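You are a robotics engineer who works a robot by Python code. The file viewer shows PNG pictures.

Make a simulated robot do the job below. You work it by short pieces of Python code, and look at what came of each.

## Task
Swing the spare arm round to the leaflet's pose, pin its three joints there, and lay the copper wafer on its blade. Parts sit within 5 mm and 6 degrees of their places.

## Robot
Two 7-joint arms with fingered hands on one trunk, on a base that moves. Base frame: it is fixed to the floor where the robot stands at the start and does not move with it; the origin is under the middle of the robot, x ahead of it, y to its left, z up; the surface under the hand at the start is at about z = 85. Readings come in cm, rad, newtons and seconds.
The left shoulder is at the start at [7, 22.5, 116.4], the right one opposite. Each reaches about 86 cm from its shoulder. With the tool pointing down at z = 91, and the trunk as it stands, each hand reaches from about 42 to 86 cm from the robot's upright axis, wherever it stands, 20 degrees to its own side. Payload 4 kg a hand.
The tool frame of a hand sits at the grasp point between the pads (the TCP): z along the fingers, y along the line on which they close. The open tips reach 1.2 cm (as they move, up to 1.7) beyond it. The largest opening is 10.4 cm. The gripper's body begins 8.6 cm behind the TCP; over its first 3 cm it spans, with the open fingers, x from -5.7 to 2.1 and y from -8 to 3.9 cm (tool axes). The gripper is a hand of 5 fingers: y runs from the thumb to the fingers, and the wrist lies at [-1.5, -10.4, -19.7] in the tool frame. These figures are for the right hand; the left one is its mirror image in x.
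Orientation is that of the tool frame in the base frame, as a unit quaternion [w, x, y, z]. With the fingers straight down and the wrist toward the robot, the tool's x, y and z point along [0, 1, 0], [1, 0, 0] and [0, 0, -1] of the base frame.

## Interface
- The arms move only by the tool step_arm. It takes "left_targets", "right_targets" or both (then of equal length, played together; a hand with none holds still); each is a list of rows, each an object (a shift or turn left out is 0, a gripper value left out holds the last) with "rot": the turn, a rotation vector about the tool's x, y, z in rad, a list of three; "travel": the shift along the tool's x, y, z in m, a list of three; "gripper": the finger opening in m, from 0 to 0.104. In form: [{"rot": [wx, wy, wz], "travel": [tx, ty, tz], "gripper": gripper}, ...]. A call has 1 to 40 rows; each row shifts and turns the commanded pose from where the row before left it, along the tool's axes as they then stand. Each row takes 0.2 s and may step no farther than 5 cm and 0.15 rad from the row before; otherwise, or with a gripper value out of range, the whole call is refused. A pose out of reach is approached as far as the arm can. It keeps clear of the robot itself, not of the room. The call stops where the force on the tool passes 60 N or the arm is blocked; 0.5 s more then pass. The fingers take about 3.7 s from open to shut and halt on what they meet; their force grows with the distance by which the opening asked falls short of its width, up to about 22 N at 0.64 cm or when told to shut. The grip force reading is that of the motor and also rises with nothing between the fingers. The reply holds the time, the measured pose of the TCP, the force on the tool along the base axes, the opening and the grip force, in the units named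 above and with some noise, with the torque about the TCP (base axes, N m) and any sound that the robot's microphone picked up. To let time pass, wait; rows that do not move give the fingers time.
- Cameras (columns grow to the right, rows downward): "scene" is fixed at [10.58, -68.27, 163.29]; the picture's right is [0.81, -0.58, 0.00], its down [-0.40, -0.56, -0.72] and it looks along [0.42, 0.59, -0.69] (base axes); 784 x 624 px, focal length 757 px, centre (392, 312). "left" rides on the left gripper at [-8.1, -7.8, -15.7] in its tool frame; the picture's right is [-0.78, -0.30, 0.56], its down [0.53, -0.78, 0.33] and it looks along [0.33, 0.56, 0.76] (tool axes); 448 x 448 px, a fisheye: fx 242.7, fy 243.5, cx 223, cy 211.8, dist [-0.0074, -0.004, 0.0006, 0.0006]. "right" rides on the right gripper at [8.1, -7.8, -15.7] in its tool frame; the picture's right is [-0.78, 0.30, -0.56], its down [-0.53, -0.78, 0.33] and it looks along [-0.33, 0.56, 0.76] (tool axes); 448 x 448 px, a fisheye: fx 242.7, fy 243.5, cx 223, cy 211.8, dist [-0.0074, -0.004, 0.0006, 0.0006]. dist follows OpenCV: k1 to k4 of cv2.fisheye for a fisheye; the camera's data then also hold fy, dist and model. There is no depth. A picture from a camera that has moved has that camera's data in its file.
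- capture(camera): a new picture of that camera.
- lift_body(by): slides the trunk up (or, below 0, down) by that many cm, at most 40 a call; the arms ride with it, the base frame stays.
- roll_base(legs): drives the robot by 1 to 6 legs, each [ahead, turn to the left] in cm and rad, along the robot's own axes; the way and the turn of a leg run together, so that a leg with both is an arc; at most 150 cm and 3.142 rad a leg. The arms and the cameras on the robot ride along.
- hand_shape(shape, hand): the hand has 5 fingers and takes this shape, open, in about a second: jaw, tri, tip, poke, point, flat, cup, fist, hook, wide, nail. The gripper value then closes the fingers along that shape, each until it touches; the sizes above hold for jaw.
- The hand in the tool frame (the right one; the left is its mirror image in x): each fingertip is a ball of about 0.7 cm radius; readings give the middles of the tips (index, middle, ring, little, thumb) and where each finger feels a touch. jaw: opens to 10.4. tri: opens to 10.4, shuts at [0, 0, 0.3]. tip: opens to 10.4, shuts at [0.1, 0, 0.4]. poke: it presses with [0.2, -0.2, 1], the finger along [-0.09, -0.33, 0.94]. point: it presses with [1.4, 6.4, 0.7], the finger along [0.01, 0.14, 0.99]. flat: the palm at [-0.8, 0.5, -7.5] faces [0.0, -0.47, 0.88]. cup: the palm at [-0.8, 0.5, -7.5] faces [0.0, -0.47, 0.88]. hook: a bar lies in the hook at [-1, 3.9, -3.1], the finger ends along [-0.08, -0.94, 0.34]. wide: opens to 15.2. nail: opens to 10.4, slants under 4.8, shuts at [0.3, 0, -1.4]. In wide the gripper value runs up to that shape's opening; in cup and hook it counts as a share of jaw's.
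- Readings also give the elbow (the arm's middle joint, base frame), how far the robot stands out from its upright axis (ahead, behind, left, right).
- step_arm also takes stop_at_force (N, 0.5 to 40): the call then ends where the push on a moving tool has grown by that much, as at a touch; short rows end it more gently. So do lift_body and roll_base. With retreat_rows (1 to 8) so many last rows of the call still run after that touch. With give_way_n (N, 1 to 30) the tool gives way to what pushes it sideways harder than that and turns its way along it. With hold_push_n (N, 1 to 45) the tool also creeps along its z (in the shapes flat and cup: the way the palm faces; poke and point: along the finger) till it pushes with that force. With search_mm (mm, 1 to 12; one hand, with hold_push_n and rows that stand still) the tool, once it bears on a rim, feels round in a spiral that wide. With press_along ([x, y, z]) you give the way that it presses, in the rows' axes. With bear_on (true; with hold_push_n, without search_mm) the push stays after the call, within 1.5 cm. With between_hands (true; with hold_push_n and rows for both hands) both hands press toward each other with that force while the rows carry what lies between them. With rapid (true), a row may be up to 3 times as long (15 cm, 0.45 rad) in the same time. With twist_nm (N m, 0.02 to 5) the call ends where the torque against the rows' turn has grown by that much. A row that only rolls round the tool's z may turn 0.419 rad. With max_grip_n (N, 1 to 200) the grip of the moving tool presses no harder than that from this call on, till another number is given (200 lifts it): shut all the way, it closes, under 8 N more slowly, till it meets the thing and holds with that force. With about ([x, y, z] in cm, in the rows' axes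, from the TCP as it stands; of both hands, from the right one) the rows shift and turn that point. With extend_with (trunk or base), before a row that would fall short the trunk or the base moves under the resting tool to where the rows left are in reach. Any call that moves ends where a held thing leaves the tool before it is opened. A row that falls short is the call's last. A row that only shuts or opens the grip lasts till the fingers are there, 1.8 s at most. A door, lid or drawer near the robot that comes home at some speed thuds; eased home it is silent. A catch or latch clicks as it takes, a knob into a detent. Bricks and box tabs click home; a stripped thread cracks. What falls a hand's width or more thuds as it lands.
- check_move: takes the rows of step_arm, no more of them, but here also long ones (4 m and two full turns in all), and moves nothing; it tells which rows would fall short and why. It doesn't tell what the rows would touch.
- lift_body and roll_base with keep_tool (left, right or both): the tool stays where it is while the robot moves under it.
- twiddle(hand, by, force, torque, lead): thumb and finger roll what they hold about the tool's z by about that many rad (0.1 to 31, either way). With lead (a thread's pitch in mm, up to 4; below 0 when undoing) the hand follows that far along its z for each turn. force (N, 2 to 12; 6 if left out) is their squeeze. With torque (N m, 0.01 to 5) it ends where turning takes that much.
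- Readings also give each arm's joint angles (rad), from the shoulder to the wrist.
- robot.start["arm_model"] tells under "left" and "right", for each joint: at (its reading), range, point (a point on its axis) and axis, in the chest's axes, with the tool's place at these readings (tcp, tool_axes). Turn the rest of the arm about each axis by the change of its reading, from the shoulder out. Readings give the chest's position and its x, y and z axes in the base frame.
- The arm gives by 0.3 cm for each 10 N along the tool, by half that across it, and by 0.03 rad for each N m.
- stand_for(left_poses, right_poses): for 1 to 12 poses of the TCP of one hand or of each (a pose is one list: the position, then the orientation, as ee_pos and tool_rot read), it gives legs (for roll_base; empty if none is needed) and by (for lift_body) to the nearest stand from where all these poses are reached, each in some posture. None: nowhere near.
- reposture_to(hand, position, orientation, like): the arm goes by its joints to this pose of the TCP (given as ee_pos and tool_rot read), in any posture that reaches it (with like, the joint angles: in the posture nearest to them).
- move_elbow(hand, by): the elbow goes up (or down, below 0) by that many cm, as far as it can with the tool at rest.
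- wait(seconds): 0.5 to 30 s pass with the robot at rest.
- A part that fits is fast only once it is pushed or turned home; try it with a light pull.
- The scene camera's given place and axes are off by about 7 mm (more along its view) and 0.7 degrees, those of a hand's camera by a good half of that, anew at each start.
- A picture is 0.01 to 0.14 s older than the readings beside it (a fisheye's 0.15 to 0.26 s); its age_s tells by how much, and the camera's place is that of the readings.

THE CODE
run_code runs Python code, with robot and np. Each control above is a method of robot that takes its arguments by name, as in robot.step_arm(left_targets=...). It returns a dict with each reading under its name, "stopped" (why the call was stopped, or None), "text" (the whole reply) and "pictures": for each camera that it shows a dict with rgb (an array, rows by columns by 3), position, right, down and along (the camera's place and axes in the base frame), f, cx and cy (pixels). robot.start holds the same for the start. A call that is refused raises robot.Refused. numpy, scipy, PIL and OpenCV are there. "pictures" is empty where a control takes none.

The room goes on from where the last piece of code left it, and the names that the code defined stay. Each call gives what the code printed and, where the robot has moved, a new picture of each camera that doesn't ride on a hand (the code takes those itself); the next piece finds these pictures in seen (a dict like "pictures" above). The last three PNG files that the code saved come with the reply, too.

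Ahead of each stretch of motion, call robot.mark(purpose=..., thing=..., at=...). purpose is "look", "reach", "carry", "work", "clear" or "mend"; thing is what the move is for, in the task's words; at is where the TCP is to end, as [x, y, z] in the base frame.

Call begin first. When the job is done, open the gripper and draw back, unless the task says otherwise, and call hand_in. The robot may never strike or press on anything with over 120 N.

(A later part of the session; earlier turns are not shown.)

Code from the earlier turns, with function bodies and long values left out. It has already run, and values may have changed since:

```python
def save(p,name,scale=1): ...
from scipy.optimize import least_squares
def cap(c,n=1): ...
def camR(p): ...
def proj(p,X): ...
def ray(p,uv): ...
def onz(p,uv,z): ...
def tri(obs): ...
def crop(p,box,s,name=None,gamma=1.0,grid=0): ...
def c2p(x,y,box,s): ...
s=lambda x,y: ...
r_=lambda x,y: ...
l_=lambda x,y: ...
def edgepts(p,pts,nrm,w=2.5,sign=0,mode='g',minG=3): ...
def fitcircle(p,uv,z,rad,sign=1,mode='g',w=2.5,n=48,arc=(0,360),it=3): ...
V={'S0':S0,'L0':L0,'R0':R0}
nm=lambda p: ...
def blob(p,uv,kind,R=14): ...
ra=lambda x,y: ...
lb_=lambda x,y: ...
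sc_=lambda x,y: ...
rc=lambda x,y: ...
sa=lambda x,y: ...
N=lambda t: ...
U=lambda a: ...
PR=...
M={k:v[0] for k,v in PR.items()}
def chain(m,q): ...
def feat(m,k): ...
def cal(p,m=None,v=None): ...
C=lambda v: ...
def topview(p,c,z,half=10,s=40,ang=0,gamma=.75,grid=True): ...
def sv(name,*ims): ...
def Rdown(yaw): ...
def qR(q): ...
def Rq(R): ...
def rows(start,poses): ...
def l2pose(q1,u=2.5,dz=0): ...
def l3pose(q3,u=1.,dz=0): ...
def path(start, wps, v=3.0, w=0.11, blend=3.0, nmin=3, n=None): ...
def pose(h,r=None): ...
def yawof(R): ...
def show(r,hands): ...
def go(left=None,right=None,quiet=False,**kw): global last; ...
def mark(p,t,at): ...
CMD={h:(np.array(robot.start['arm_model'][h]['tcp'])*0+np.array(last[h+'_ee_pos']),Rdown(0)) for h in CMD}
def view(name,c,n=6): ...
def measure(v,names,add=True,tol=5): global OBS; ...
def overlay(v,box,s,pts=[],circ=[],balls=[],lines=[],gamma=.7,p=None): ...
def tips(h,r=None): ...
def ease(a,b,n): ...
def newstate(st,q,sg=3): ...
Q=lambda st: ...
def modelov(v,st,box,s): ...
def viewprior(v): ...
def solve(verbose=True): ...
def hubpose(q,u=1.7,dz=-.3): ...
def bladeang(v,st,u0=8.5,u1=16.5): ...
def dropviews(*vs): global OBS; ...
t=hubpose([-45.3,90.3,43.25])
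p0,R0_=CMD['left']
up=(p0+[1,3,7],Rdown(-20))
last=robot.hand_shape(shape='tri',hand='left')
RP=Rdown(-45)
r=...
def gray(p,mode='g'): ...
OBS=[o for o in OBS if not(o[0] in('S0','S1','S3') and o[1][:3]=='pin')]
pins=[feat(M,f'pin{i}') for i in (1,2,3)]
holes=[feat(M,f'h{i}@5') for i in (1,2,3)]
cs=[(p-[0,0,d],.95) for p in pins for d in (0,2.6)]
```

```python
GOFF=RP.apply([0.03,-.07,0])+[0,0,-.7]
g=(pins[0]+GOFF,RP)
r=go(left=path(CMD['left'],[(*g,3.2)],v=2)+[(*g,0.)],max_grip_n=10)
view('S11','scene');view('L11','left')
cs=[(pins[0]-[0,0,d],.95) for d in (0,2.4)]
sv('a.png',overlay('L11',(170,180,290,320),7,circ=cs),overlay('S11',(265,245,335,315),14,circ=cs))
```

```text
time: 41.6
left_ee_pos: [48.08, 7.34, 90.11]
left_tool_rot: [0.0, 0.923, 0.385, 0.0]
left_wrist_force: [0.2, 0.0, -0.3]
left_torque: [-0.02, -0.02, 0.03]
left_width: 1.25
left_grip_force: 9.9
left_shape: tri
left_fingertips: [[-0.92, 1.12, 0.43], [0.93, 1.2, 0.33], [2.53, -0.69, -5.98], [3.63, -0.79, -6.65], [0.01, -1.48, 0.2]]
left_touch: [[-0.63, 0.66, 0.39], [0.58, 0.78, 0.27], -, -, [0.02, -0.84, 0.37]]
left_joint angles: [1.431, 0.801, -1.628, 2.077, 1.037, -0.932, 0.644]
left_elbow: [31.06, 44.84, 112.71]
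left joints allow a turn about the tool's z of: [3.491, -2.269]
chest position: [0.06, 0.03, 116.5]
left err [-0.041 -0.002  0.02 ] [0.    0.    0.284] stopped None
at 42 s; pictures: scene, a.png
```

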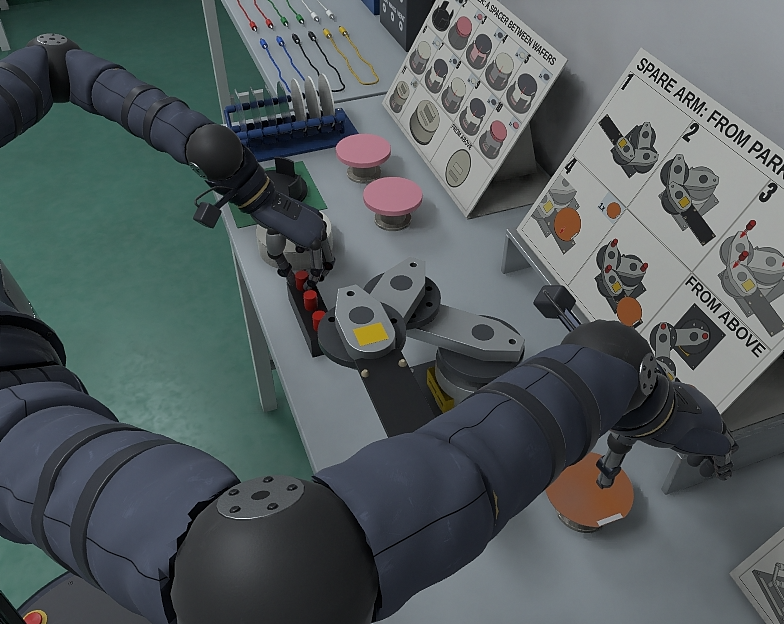

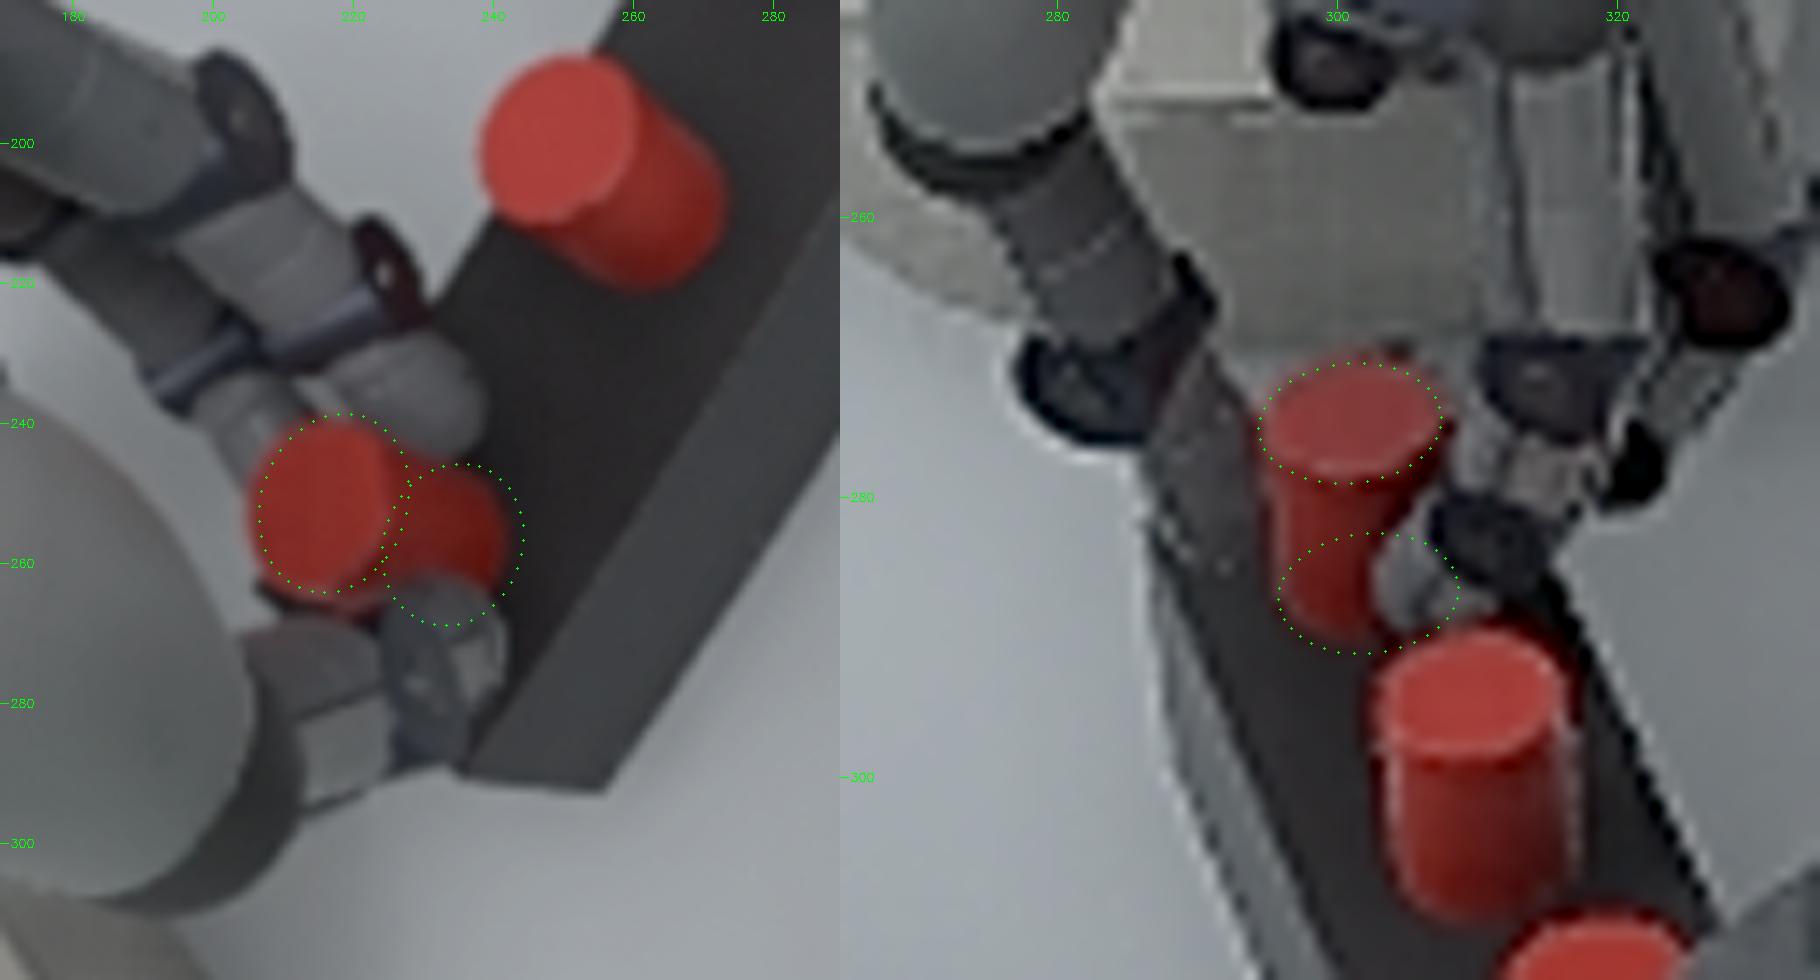

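```python
def carry(hi,zc,hov=1.2):
    p0=CMD['left'][0];h=holes[hi]+GOFF+[0,0,2.4+3.2+hov]
    mark('carry','pin',holes[hi]+GOFF+[0,0,2.4])
    ps=[(p0+[0,0,d],RP) for d in (.5,1.5,3,5)]
    rest=path(ps[-1],[(np.r_[p0[:2],zc],RP),(np.r_[h[:2],zc],RP),(h,RP)],v=3,blend=5)
    return go(left=ps+rest[1:])
r=carry(0,110.5)
view('S12','scene');view('L12','left')
def pinview(vs,vl,top,axis=np.array([0,0,-1.]),hole=None,name='a.png'):
    cs=[(top,.95),(top+2.4*axis,.9),(top+SH*axis,.3)]+([(hole,.42)] if hole is not None else [])
    u=proj(C(vs),top+3*axis).astype(int)
    sv(name,overlay(vl,(185,195,305,315),8,circ=cs),overlay(vs,(u[0]-36,u[1]-40,u[0]+36,u[1]+40),12,circ=cs))
SH=5.4
pinview('S12','L12',pose('left')[0]-GOFF,hole=holes[0]);save(V['L12'],'b.png',2)
```

```text
time: 46.9
left_ee_pos: [59.24, -24.77, 103.38]
left_tool_rot: [0.0, 0.923, 0.385, 0.0]
left_wrist_force: [0.7, 0.0, 0.0]
left_torque: [-0.01, -0.02, -0.01]
left_width: 1.25
left_grip_force: 9.9
left_shape: tri
left_fingertips: [[-0.88, 1.02, 0.43], [0.93, 1.2, 0.33], [2.55, -0.55, -6.53], [3.67, -0.63, -7.07], [-0.02, -1.41, 0.31]]
left_touch: [[-0.57, 0.76, 0.38], [0.57, 0.78, 0.31], -, -, [0.02, -0.95, 0.3]]
left_joint angles: [1.698, -0.307, -1.532, 0.806, 1.428, -1.047, 0.391]
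left_elbow: [37.71, 10.73, 120.62]
left joints allow a turn about the tool's z of: [0.349, -0.349]
chest position: [-0.09, 0.0, 116.43]
left err [-0.122  0.038  0.004] [0.    0.    0.284] stopped None
at 47 s; pictures: scene, a.png, b.png
```

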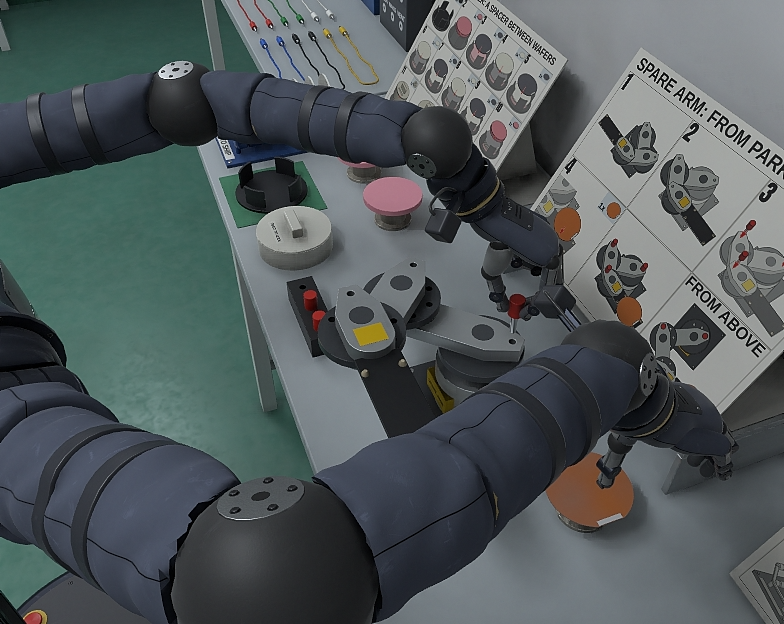

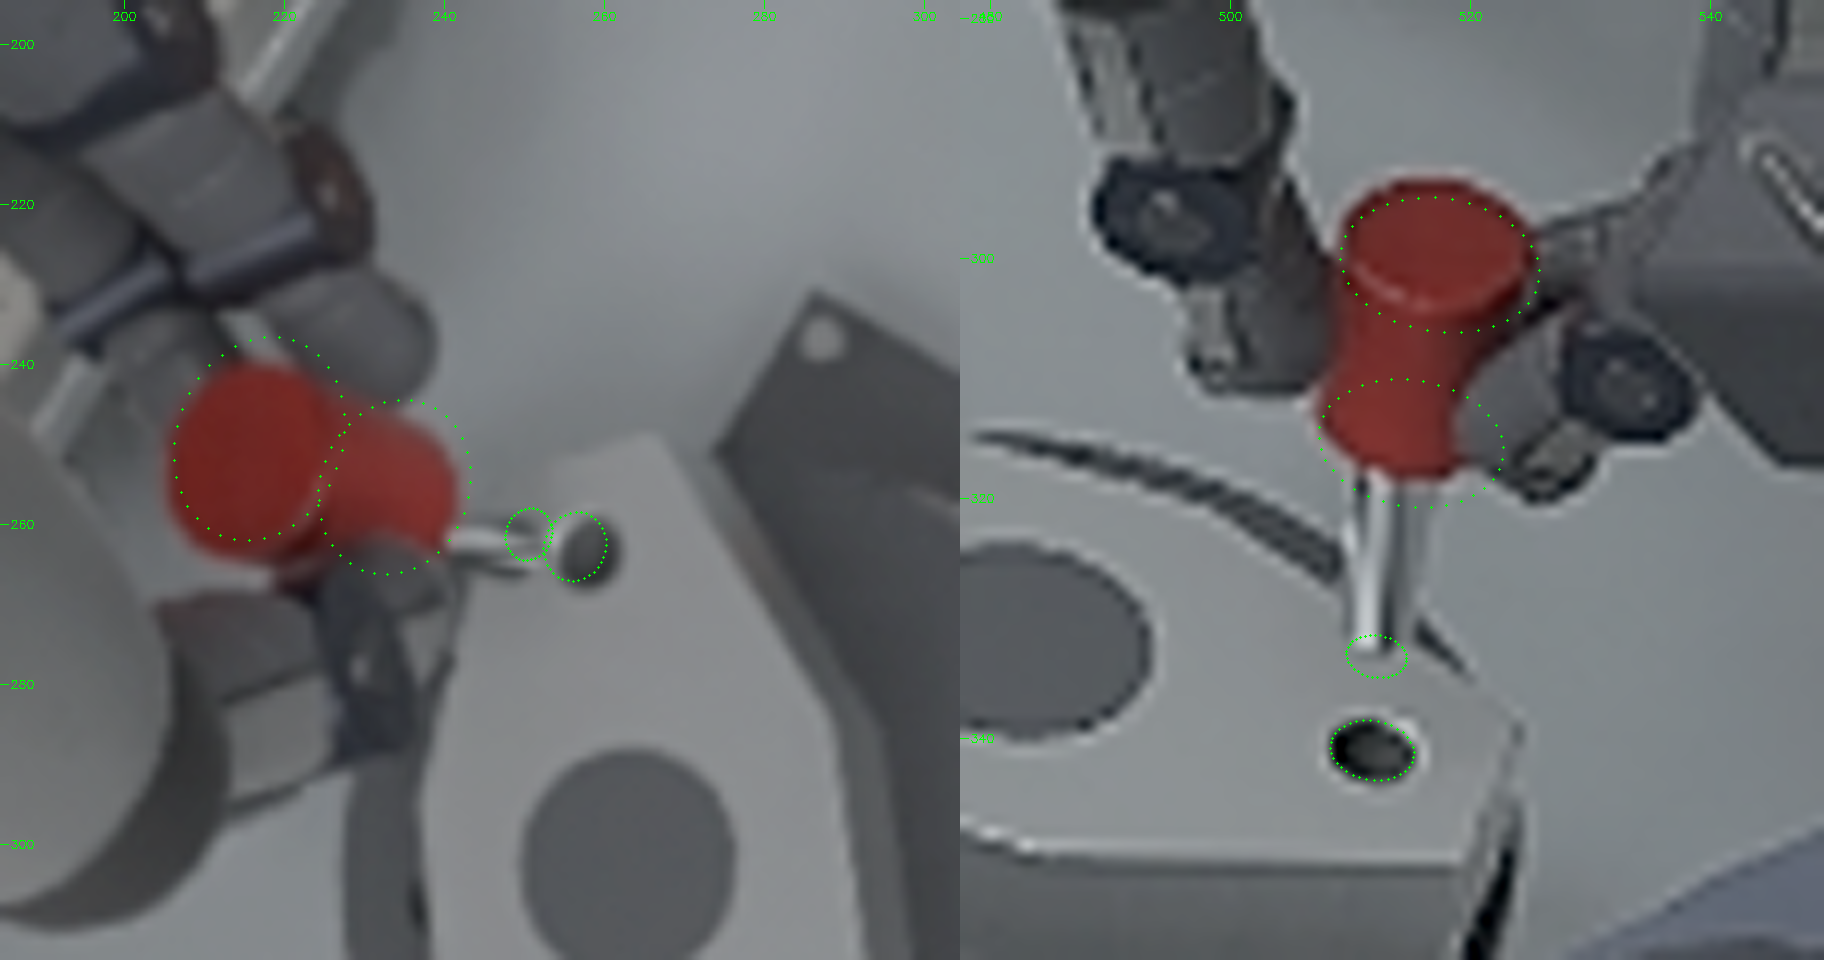

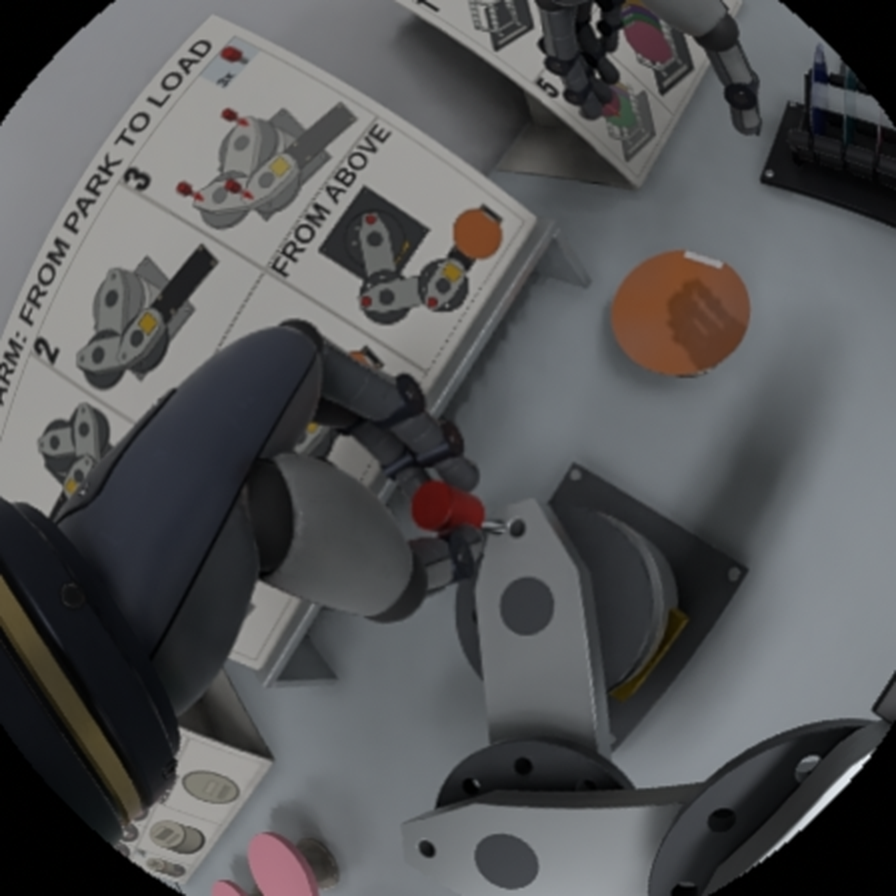

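```python
measure('L12',['J1@5','h1@5','J2@5','h2@5','scrFR','scrNR','waf','ly1','ly2','ly3','ly6'],tol=8)
measure('L11',['pin2','pin3','o4','ly4','scrNL','scrNR','scrFL'],tol=8)
solve()
holes=[feat(M,f'h{i}@5') for i in (1,2,3)]
def silh(p,top,ax,prof,n=40):
    # silhouette (convex hull) of a body of revolution in the picture
    e1=np.cross(ax,[0,1,0]);e1/=np.linalg.norm(e1);e2=np.cross(ax,e1);a=np.linspace(0,2*np.pi,n,endpoint=False)
    return [proj(p,top+d*ax+r*(np.cos(a)[:,None]*e1+np.sin(a)[:,None]*e2)) for d,r in prof]
def arcfit(v,top,d,rad,side):
    p=C(v);ax=np.array([0,0,-1.]);q=silh(p,top,ax,[(d,rad)],48)[0];c=proj(p,top+d*ax);n=q-c;n/=np.linalg.norm(n,axis=1)[:,None]
    dn=proj(p,top+(d+1)*ax)-c;dn/=np.linalg.norm(dn);m=(n@dn)*side>-.1
    e,ok=edgepts(p,q[m],n[m],4,-1,'red');return e[ok]
def pintop(vs,top):
    for it in range(3):
        E={v:arcfit(v,top,0.05,.95,-1) for v in vs};Cs={v:C(v) for v in vs}
        f=least_squares(lambda x:np.concatenate([[np.linalg.norm(onz(Cs[v],u,x[2]-.05)[:2]-x[:2])-x[3] for u in E[v]] for v in vs]+[[(x[3]-.96)*2]]),np.r_[top,.95],loss='soft_l1',f_scale=.03);top=f.x[:3]
    print('top',f.x,np.std(f.fun));return top
top=pintop(['S12','L12'],pose('left')[0]-GOFF);print(top-holes[0],top-pose('left')[0])
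def pinview(vs,vl,top,tip,hole,name='a.png'):
    ax=(tip-top)/np.linalg.norm(tip-top);ims=[]
    for v,hw,s in((vl,30,15),(vs,30,15)):
        p=C(v);sd=np.cross(ax,top-p['position']);sd/=np.linalg.norm(sd)
        u=proj(p,top+3.2*ax).astype(int);q=dict(p);a=p['rgb'].astype(float);q['rgb']=np.clip((a-20)*1.5,0,255).astype(np.uint8)
        ims.append(overlay(v,(u[0]-hw,u[1]-hw,u[0]+hw,u[1]+hw),s,circ=[(top,.95),(top+2.3*ax,.92),(tip,.2),(hole,.42)],lines=[(top+2.3*ax+k*.34*sd,tip+k*.34*sd) for k in(1,-1)],gamma=1,p=q))
    sv(name,*ims)
pinview('S12','L12',top,top-[0,0,5.4],holes[0])
```

```text
J1@5 [1.6 1. ]; h1@5 [2. 1.]; J2@5 [1.8 0.9]; h2@5 [2.1 0.8]; scrFR [1.2 0.5]; scrNR [1.2 0.9]; waf [1.2 0.4]; ly1 [ 0.4 -0.2]; ly2 [1.2 0.4]; ly3 [1.3 0.5]; ly6 [1.3 0.4]; 
pin2 [-1.   0.3]; pin3 [-1.4  0.2]; o4 [-0.2  0.2]; ly4 [-0.1  0.1]; scrNL [-0.8  0.3]; scrNR [-0.2 -0.1]; scrFL -; 
cost 119.3 n 368
bx=57.45(0.06), by=-21.63(0.06), psi=164.95(0.14), L=11.00(0.02), rh=3.79(0.01), z1=97.28(0.25), dz=4.18(0.02), t=2.21(0.02), sw=6.70(0.02), sw2=6.72(0.02), zs=85.84(0.26), yel=3.10(0.03), pa=7.39(0.10), pw=2.07(0.05), pc=17.62(0.06), pw2=2.07(0.04), zp=-0.93(0.12), q1@0=44.99(0.08), q2@0=-89.96(0.07), q3@0=-45.03(0.08), scene_t0=-0.62(0.15), scene_r0=-0.45(0.07), scene_t1=-0.46(0.21), scene_r1=0.26(0.10), scene_t2=-0.42(0.21), scene_r2=0.04(0.09), left_t0=0.22(0.14), left_r0=-0.57(0.09), left_t1=0.27(0.10), left_r1=0.08(0.09), left_t2=1.14(0.20), left_r2=-0.34(0.10), right_t0=0.03(0.14), right_r0=0.24(0.10), right_t1=-0.47(0.10), right_r1=0.03(0.08), right_t2=-0.87(0.20), right_r2=0.06(0.10), waf.x=56.62(0.08), waf.y=-42.08(0.08), waf.z=89.46(0.26), pin2.x=47.01(0.07), pin2.y=2.93(0.06), pin2.z=90.80(0.25), pin1.x=48.18(0.07), pin1.y=7.26(0.07), pin1.z=90.80(0.26), q1@1=-44.37(0.18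), q2@1=89.64(0.37), q3@1=-44.46(2.35), pin3.x=45.82(0.06), pin3.y=-1.40(0.06), pin3.z=90.81(0.25), q1@2=-44.55(0.18), q2@2=90.07(0.23), q3@2=-44.87(1.36), q1@5=-44.63(0.11), q2@5=89.57(0.12), q3@5=44.84(0.47)
top [ 59.477 -24.654 104.096   0.942] 0.04701512752155419
[0.111 0.244 6.815] [0.237 0.116 0.716]
at 47 s; pictures: a.png
```

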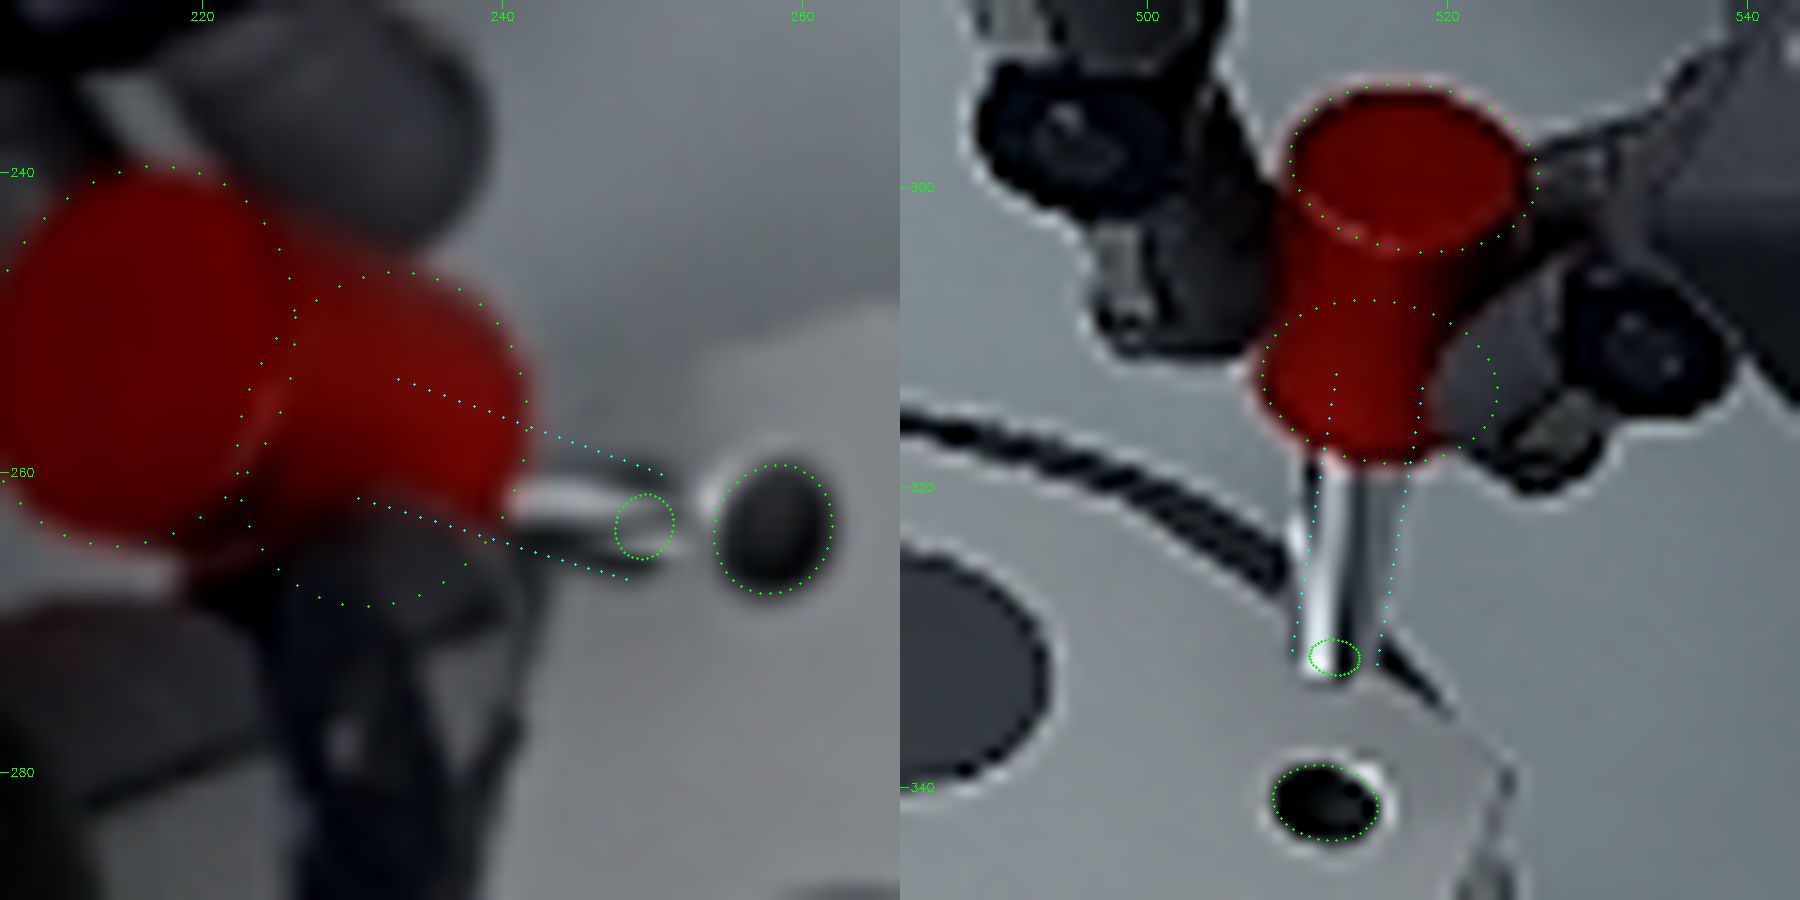

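```python
t=CMD['left'][0]+[-.1,-.22,-1.1]
r=go(left=path(CMD['left'],[(t,RP)],n=3),quiet=True)
view('S13','scene');view('L13','left')
def register(v,names):
    ob=measure(v,names,add=False,tol=8);ks=[f'{v}_{a}{i}' for a in 'tr' for i in range(3)];sg=np.array([.09]*3+[.11]*3)
    X=np.array([feat(M,o[1]) for o in ob]);uv=np.array([o[2] for o in ob]);s_=np.array([o[3] for o in ob])[:,None]
    def res(x):
        m=dict(M);m.update(zip(ks,x));return np.r_[((proj(cal(V[v],m,v),X)-uv)/s_).ravel(),x/sg]
    f=least_squares(res,np.zeros(6),loss='soft_l1',f_scale=2);M.update(zip(ks,f.x));print('reg',f.x,round(2*f.cost,1))
N1=['J1@5','J2@5','h2@5','scrFR','scrNR','waf','ly1','ly2','ly3','ly6']
register('L13',N1)
top=pintop(['S13','L13'],pose('left')[0]+[.2,.1,.7]);print(top-holes[0])
pinview('S13','L13',top,top-[0,0,5.4],holes[0])
```

```text
left err [-0.092 -0.162  0.084] [0.    0.    0.284] stopped None
J1@5 [ 1.9 -1.6]; J2@5 [ 2.9 -1.9]; h2@5 [ 3.  -1.6]; scrFR [ 1.1 -0.8]; scrNR [ 0.6 -1.4]; waf [ 0.6 -0.6]; ly1 [ 1.5 -0.5]; ly2 [ 1.7 -0.6]; ly3 [ 1.7 -0.1]; ly6 [ 1.3 -0.4]; 
reg [-0.19   0.09  -0.13  -0.006 -0.003  0.071] 11.8
top [ 59.43  -24.932 103.049   0.933] 0.034986420634227876
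[ 0.064 -0.033  5.768]
at 48 s; pictures: scene, a.png
```

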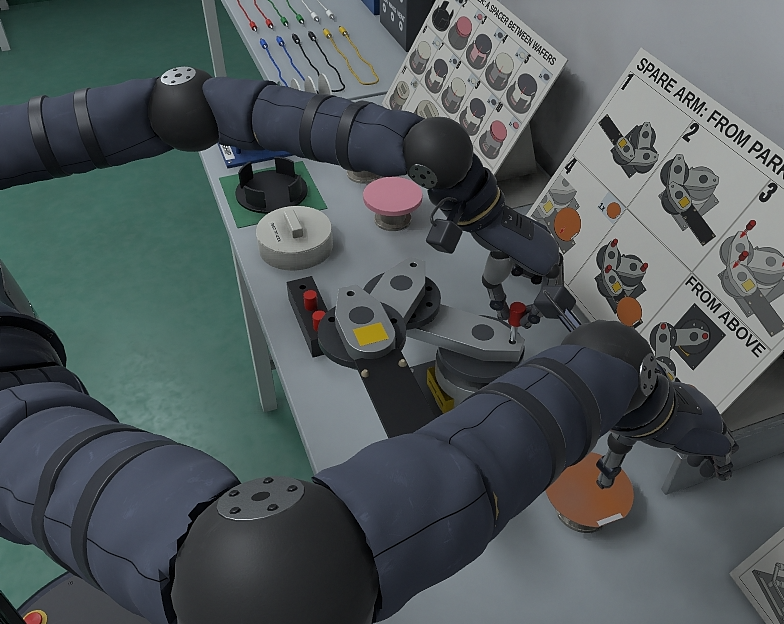

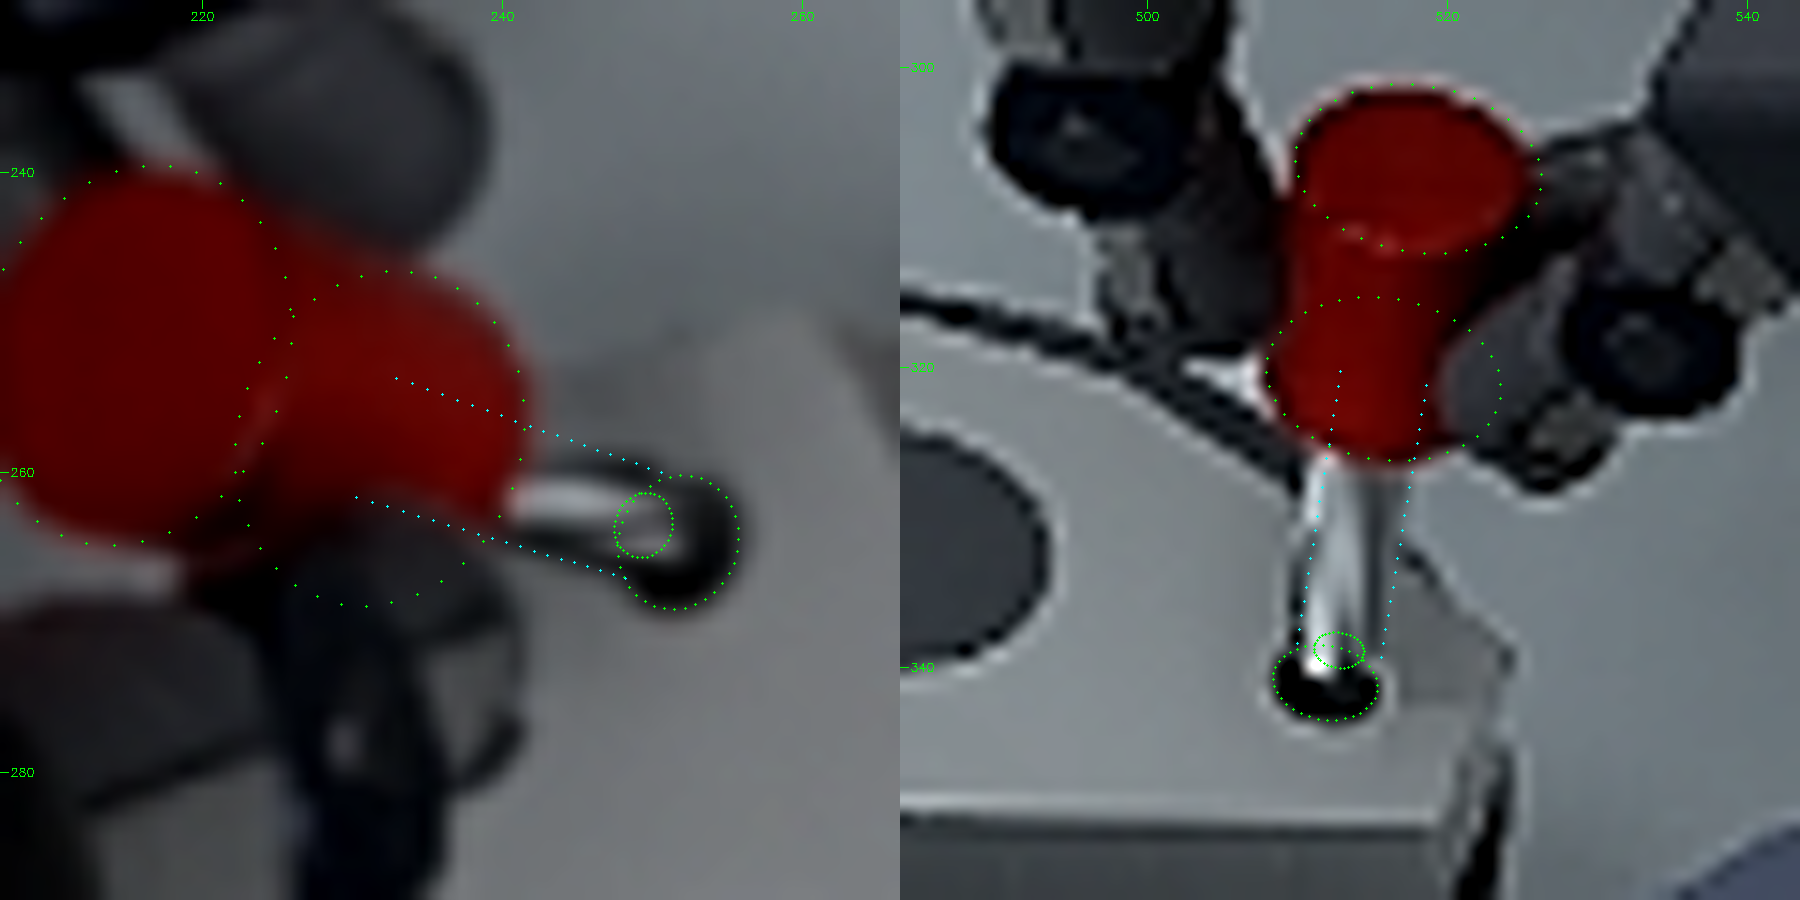

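```python
def insert(dxy,depth,F=5):
    p0=CMD['left'][0];t=p0+[dxy[0],dxy[1],-depth]
    mark('work','pin',t)
    n=int(np.ceil((depth+.3)/.3))
    ps=[(p0+[dxy[0],dxy[1],-d],RP) for d in np.linspace(.1,depth+.3,n)]
    z0=pose('left')[0][2];r=go(left=ps,stop_at_force=F);print('went down',z0-pose('left')[0][2],'of',depth);return r
r=insert([-.03,0.02],3.47)
view('S14','scene');view('L14','left');register('L14',N1)
top=pintop(['S14','L14'],pose('left')[0]+[.2,.1,.7]);print(top-holes[0])
pinview('S14','L14',top,top-[0,0,5.4],holes[0])
```

```text
time: 51.4
left_ee_pos: [59.24, -24.97, 98.75]
left_tool_rot: [0.0, 0.923, 0.385, 0.0]
left_wrist_force: [1.5, 1.0, 1.3]
left_torque: [0.02, -0.02, -0.01]
left_width: 1.21
left_grip_force: 9.5
left_shape: tri
left_fingertips: [[-0.91, 1.14, 0.37], [0.87, 1.21, 0.44], [2.5, -0.36, -6.55], [3.67, -0.63, -7.07], [-0.02, -1.41, 0.31]]
left_touch: [[-0.64, 0.75, 0.43], [0.68, 0.78, 0.44], -, -, [0.02, -0.92, 0.28]]
left_joint angles: [1.618, -0.304, -1.569, 0.827, 1.361, -0.99, 0.424]
left_elbow: [37.76, 10.54, 117.9]
left joints allow a turn about the tool's z of: [0.349, -0.349]
chest position: [-0.1, 0.02, 116.42]
stopped in row 13 (left hand): the force on the tool changed by as much as was asked; the commanded pose now lies on the row's line, as far along as the tool got
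left err [0.008 0.038 0.244] [0.    0.    0.284] stopped stopped in row 13 (left hand): the force on the tool changed by as much as was asked; the commanded pose now lies on the row's line, as far along as the tool got
went down 3.6099999999999994 of 3.47
J1@5 [ 1.4 -0.4]; scrFR [ 0.7 -0.2]; scrNR [ 0.3 -0.1]; waf [0.5 0.1]; ly1 [1.2 0.1]; ly2 [1.3 0.1]; ly3 [1.2 0.4]; ly6 [1.  0.3]; 
reg [-0.082 -0.008 -0.096 -0.006 -0.079  0.013] 4.0
top [ 59.293 -24.936  99.672   0.904] 0.01955663748552081
[-0.073 -0.037  2.391]
at 51 s; pictures: scene, a.png
```

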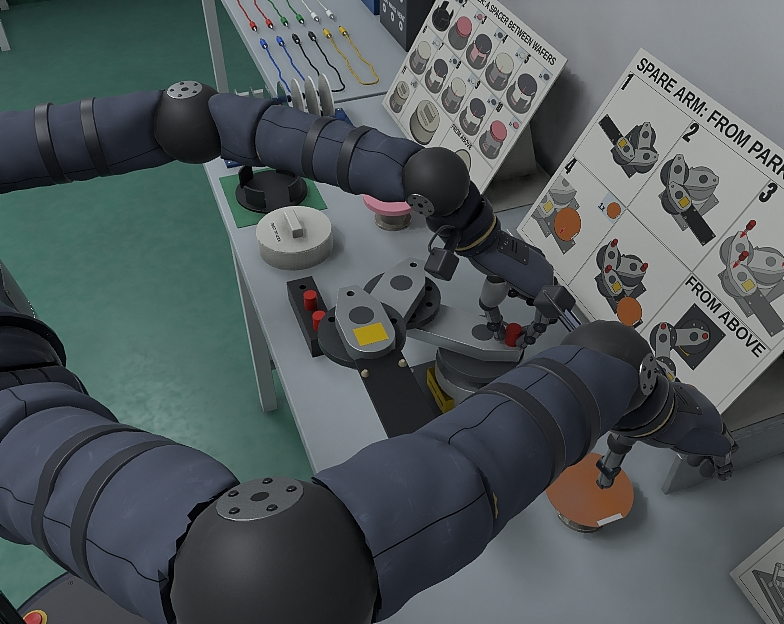

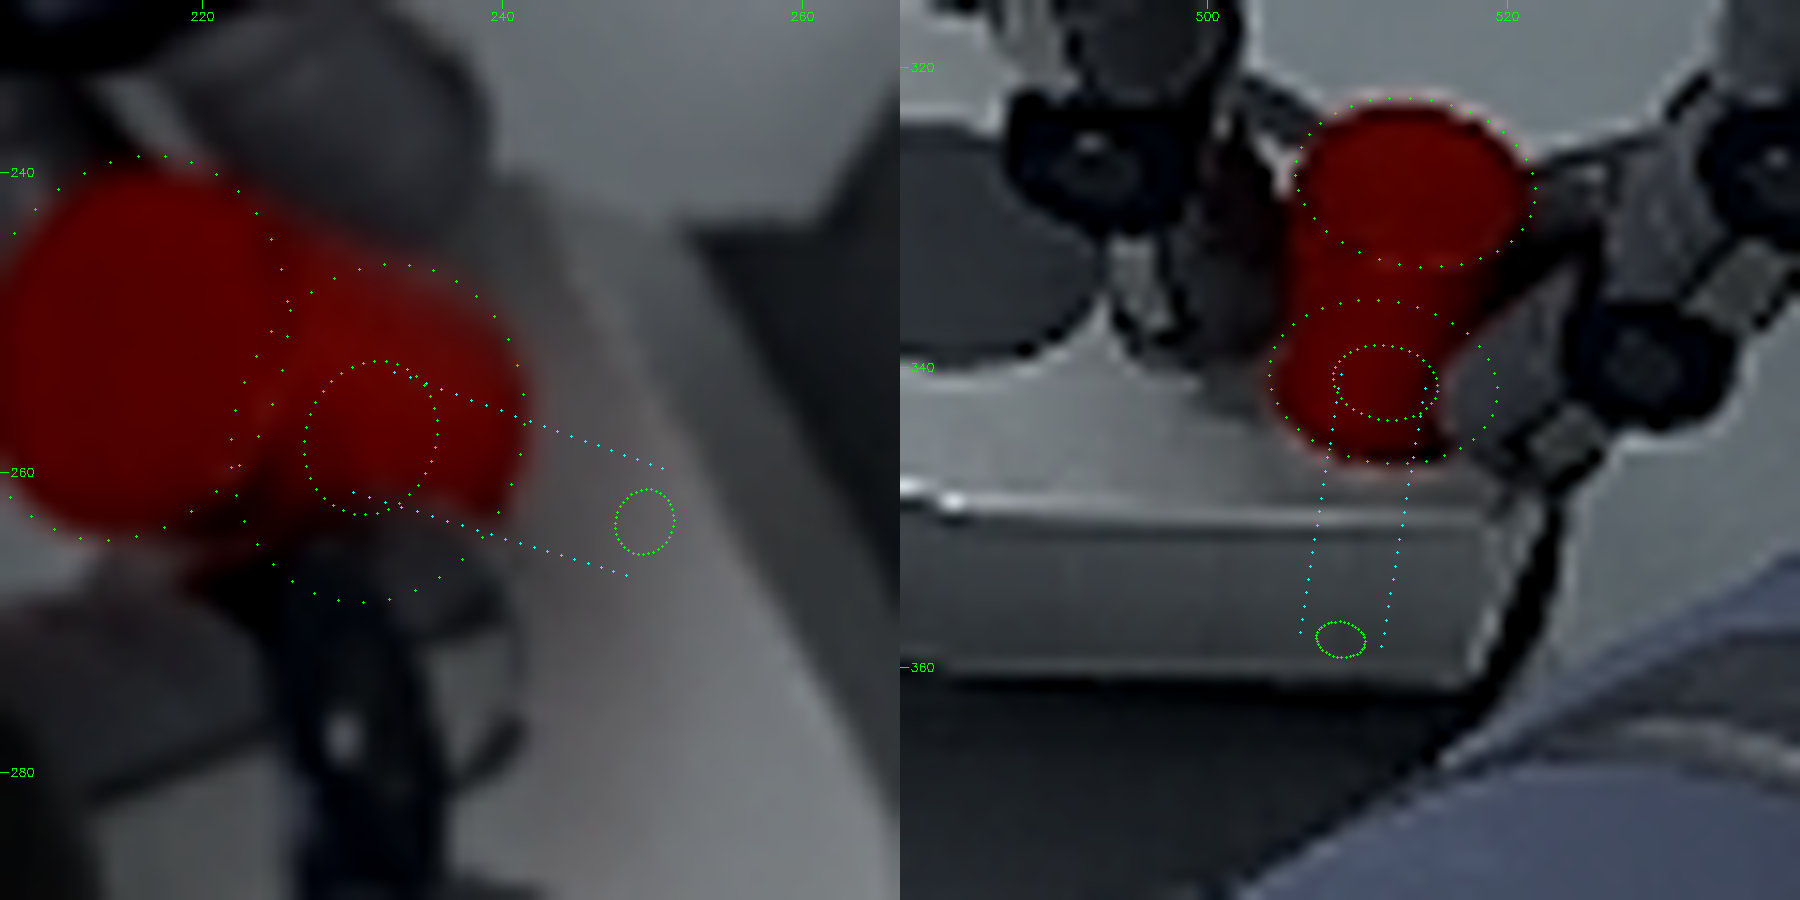

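```python
pins=[feat(M,f'pin{i}') for i in (1,2,3)]
def nextpin(pi,zc):
    p0=CMD['left'][0];g=pins[pi]+GOFF
    mark('clear','pin',p0+[0,0,3])
    go(left=[(p0,RP,3.4),(p0+[0,0,.8],RP),(p0+[0,0,3],RP)],quiet=True)
    mark('reach','pin',g)
    return go(left=path(CMD['left'],[(np.r_[p0[:2],zc],RP),(np.r_[g[:2],zc],RP),(g,RP)],v=3,blend=5))
r=nextpin(1,108)
view('S15','scene');view('L15','left')
register('L15',['pin3','o4','ly4','scrNL','scrNR'])
cs=[(pins[1]-[0,0,d],.95) for d in (0,2.3)]
sv('a.png',overlay('L15',(170,180,290,320),7,circ=cs,balls=[(t,.55) for t in tips('left')]),overlay('S15',(275,265,345,335),14,circ=cs,balls=[(t,.55) for t in tips('left')]))
newstate(6,[-44.7,89.7,44.7])
measure('S15',['J1@6','h2@6','J2@6','J3@6','h3@6','yel@6','d2_45@6','d2_0@6'])
solve(False);print(Q(6));bladeang('S15',6,8.5,14)
holes=[feat(M,f'h{i}@6') for i in (1,2,3)];print(holes)
sv('b.png',overlay('S15',(470,305,550,375),12,circ=[(holes[0],.93),(holes[0]+[0,0,2.3],.95)]))
```

```text
left err [-0.11  0.09  0.08] [ 0.     0.    -0.333] stopped None
time: 57.1
left_ee_pos: [47.03, 3.03, 90.09]
left_tool_rot: [0.0, 0.925, 0.38, 0.0]
left_wrist_force: [-0.9, -0.2, 0.5]
left_torque: [-0.01, -0.02, 0.0]
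left_width: 3.39
left_grip_force: 0.1
left_shape: tri
left_fingertips: [[-0.94, 2.39, 0.37], [0.8, 2.37, 0.4], [2.54, -0.67, -5.49], [3.67, -0.91, -6.18], [-0.01, -2.41, 0.24]]
left_joint angles: [1.447, 0.679, -1.648, 2.073, 0.979, -0.977, 0.768]
left_elbow: [33.81, 41.34, 113.01]
left joints allow a turn about the tool's z of: [3.491, -2.269]
chest position: [0.02, -0.06, 116.26]
left err [ 0.049  0.03  -0.012] [ 0.     0.    -0.333] stopped None
pin3 [ 0.6 -1.4]; o4 [ 0.2 -0.5]; ly4 [ 0.1 -0.6]; scrNL [ 0.2 -0.5]; scrNR [ 0.5 -0. ]; 
reg [-0.044  0.092  0.005  0.003  0.021 -0.014] 2.9
J1@6 [ 0.  -0.1]; h2@6 [0.  0.3]; J2@6 [ 0. -0.]; J3@6 [-0.1 -0.1]; h3@6 [-0.2  0.2]; yel@6 [-0.2  0.1]; d2_45@6 [-0.4 -0.1]; d2_0@6 [0.1 0. ]; 
[-44.663  89.594  44.862]
S15 a3 254.73871028891878 slopes,offsets [-0.405  2.546 -0.223 -2.694] -> a3 by offset 254.39994812359555 by slope 254.4245221836537
[array([ 59.365, -24.899,  97.283]), array([ 55.191, -10.245, 101.465]), array([ 43.366, -13.958, 105.647])]
at 57 s; pictures: scene, a.png, b.png
```

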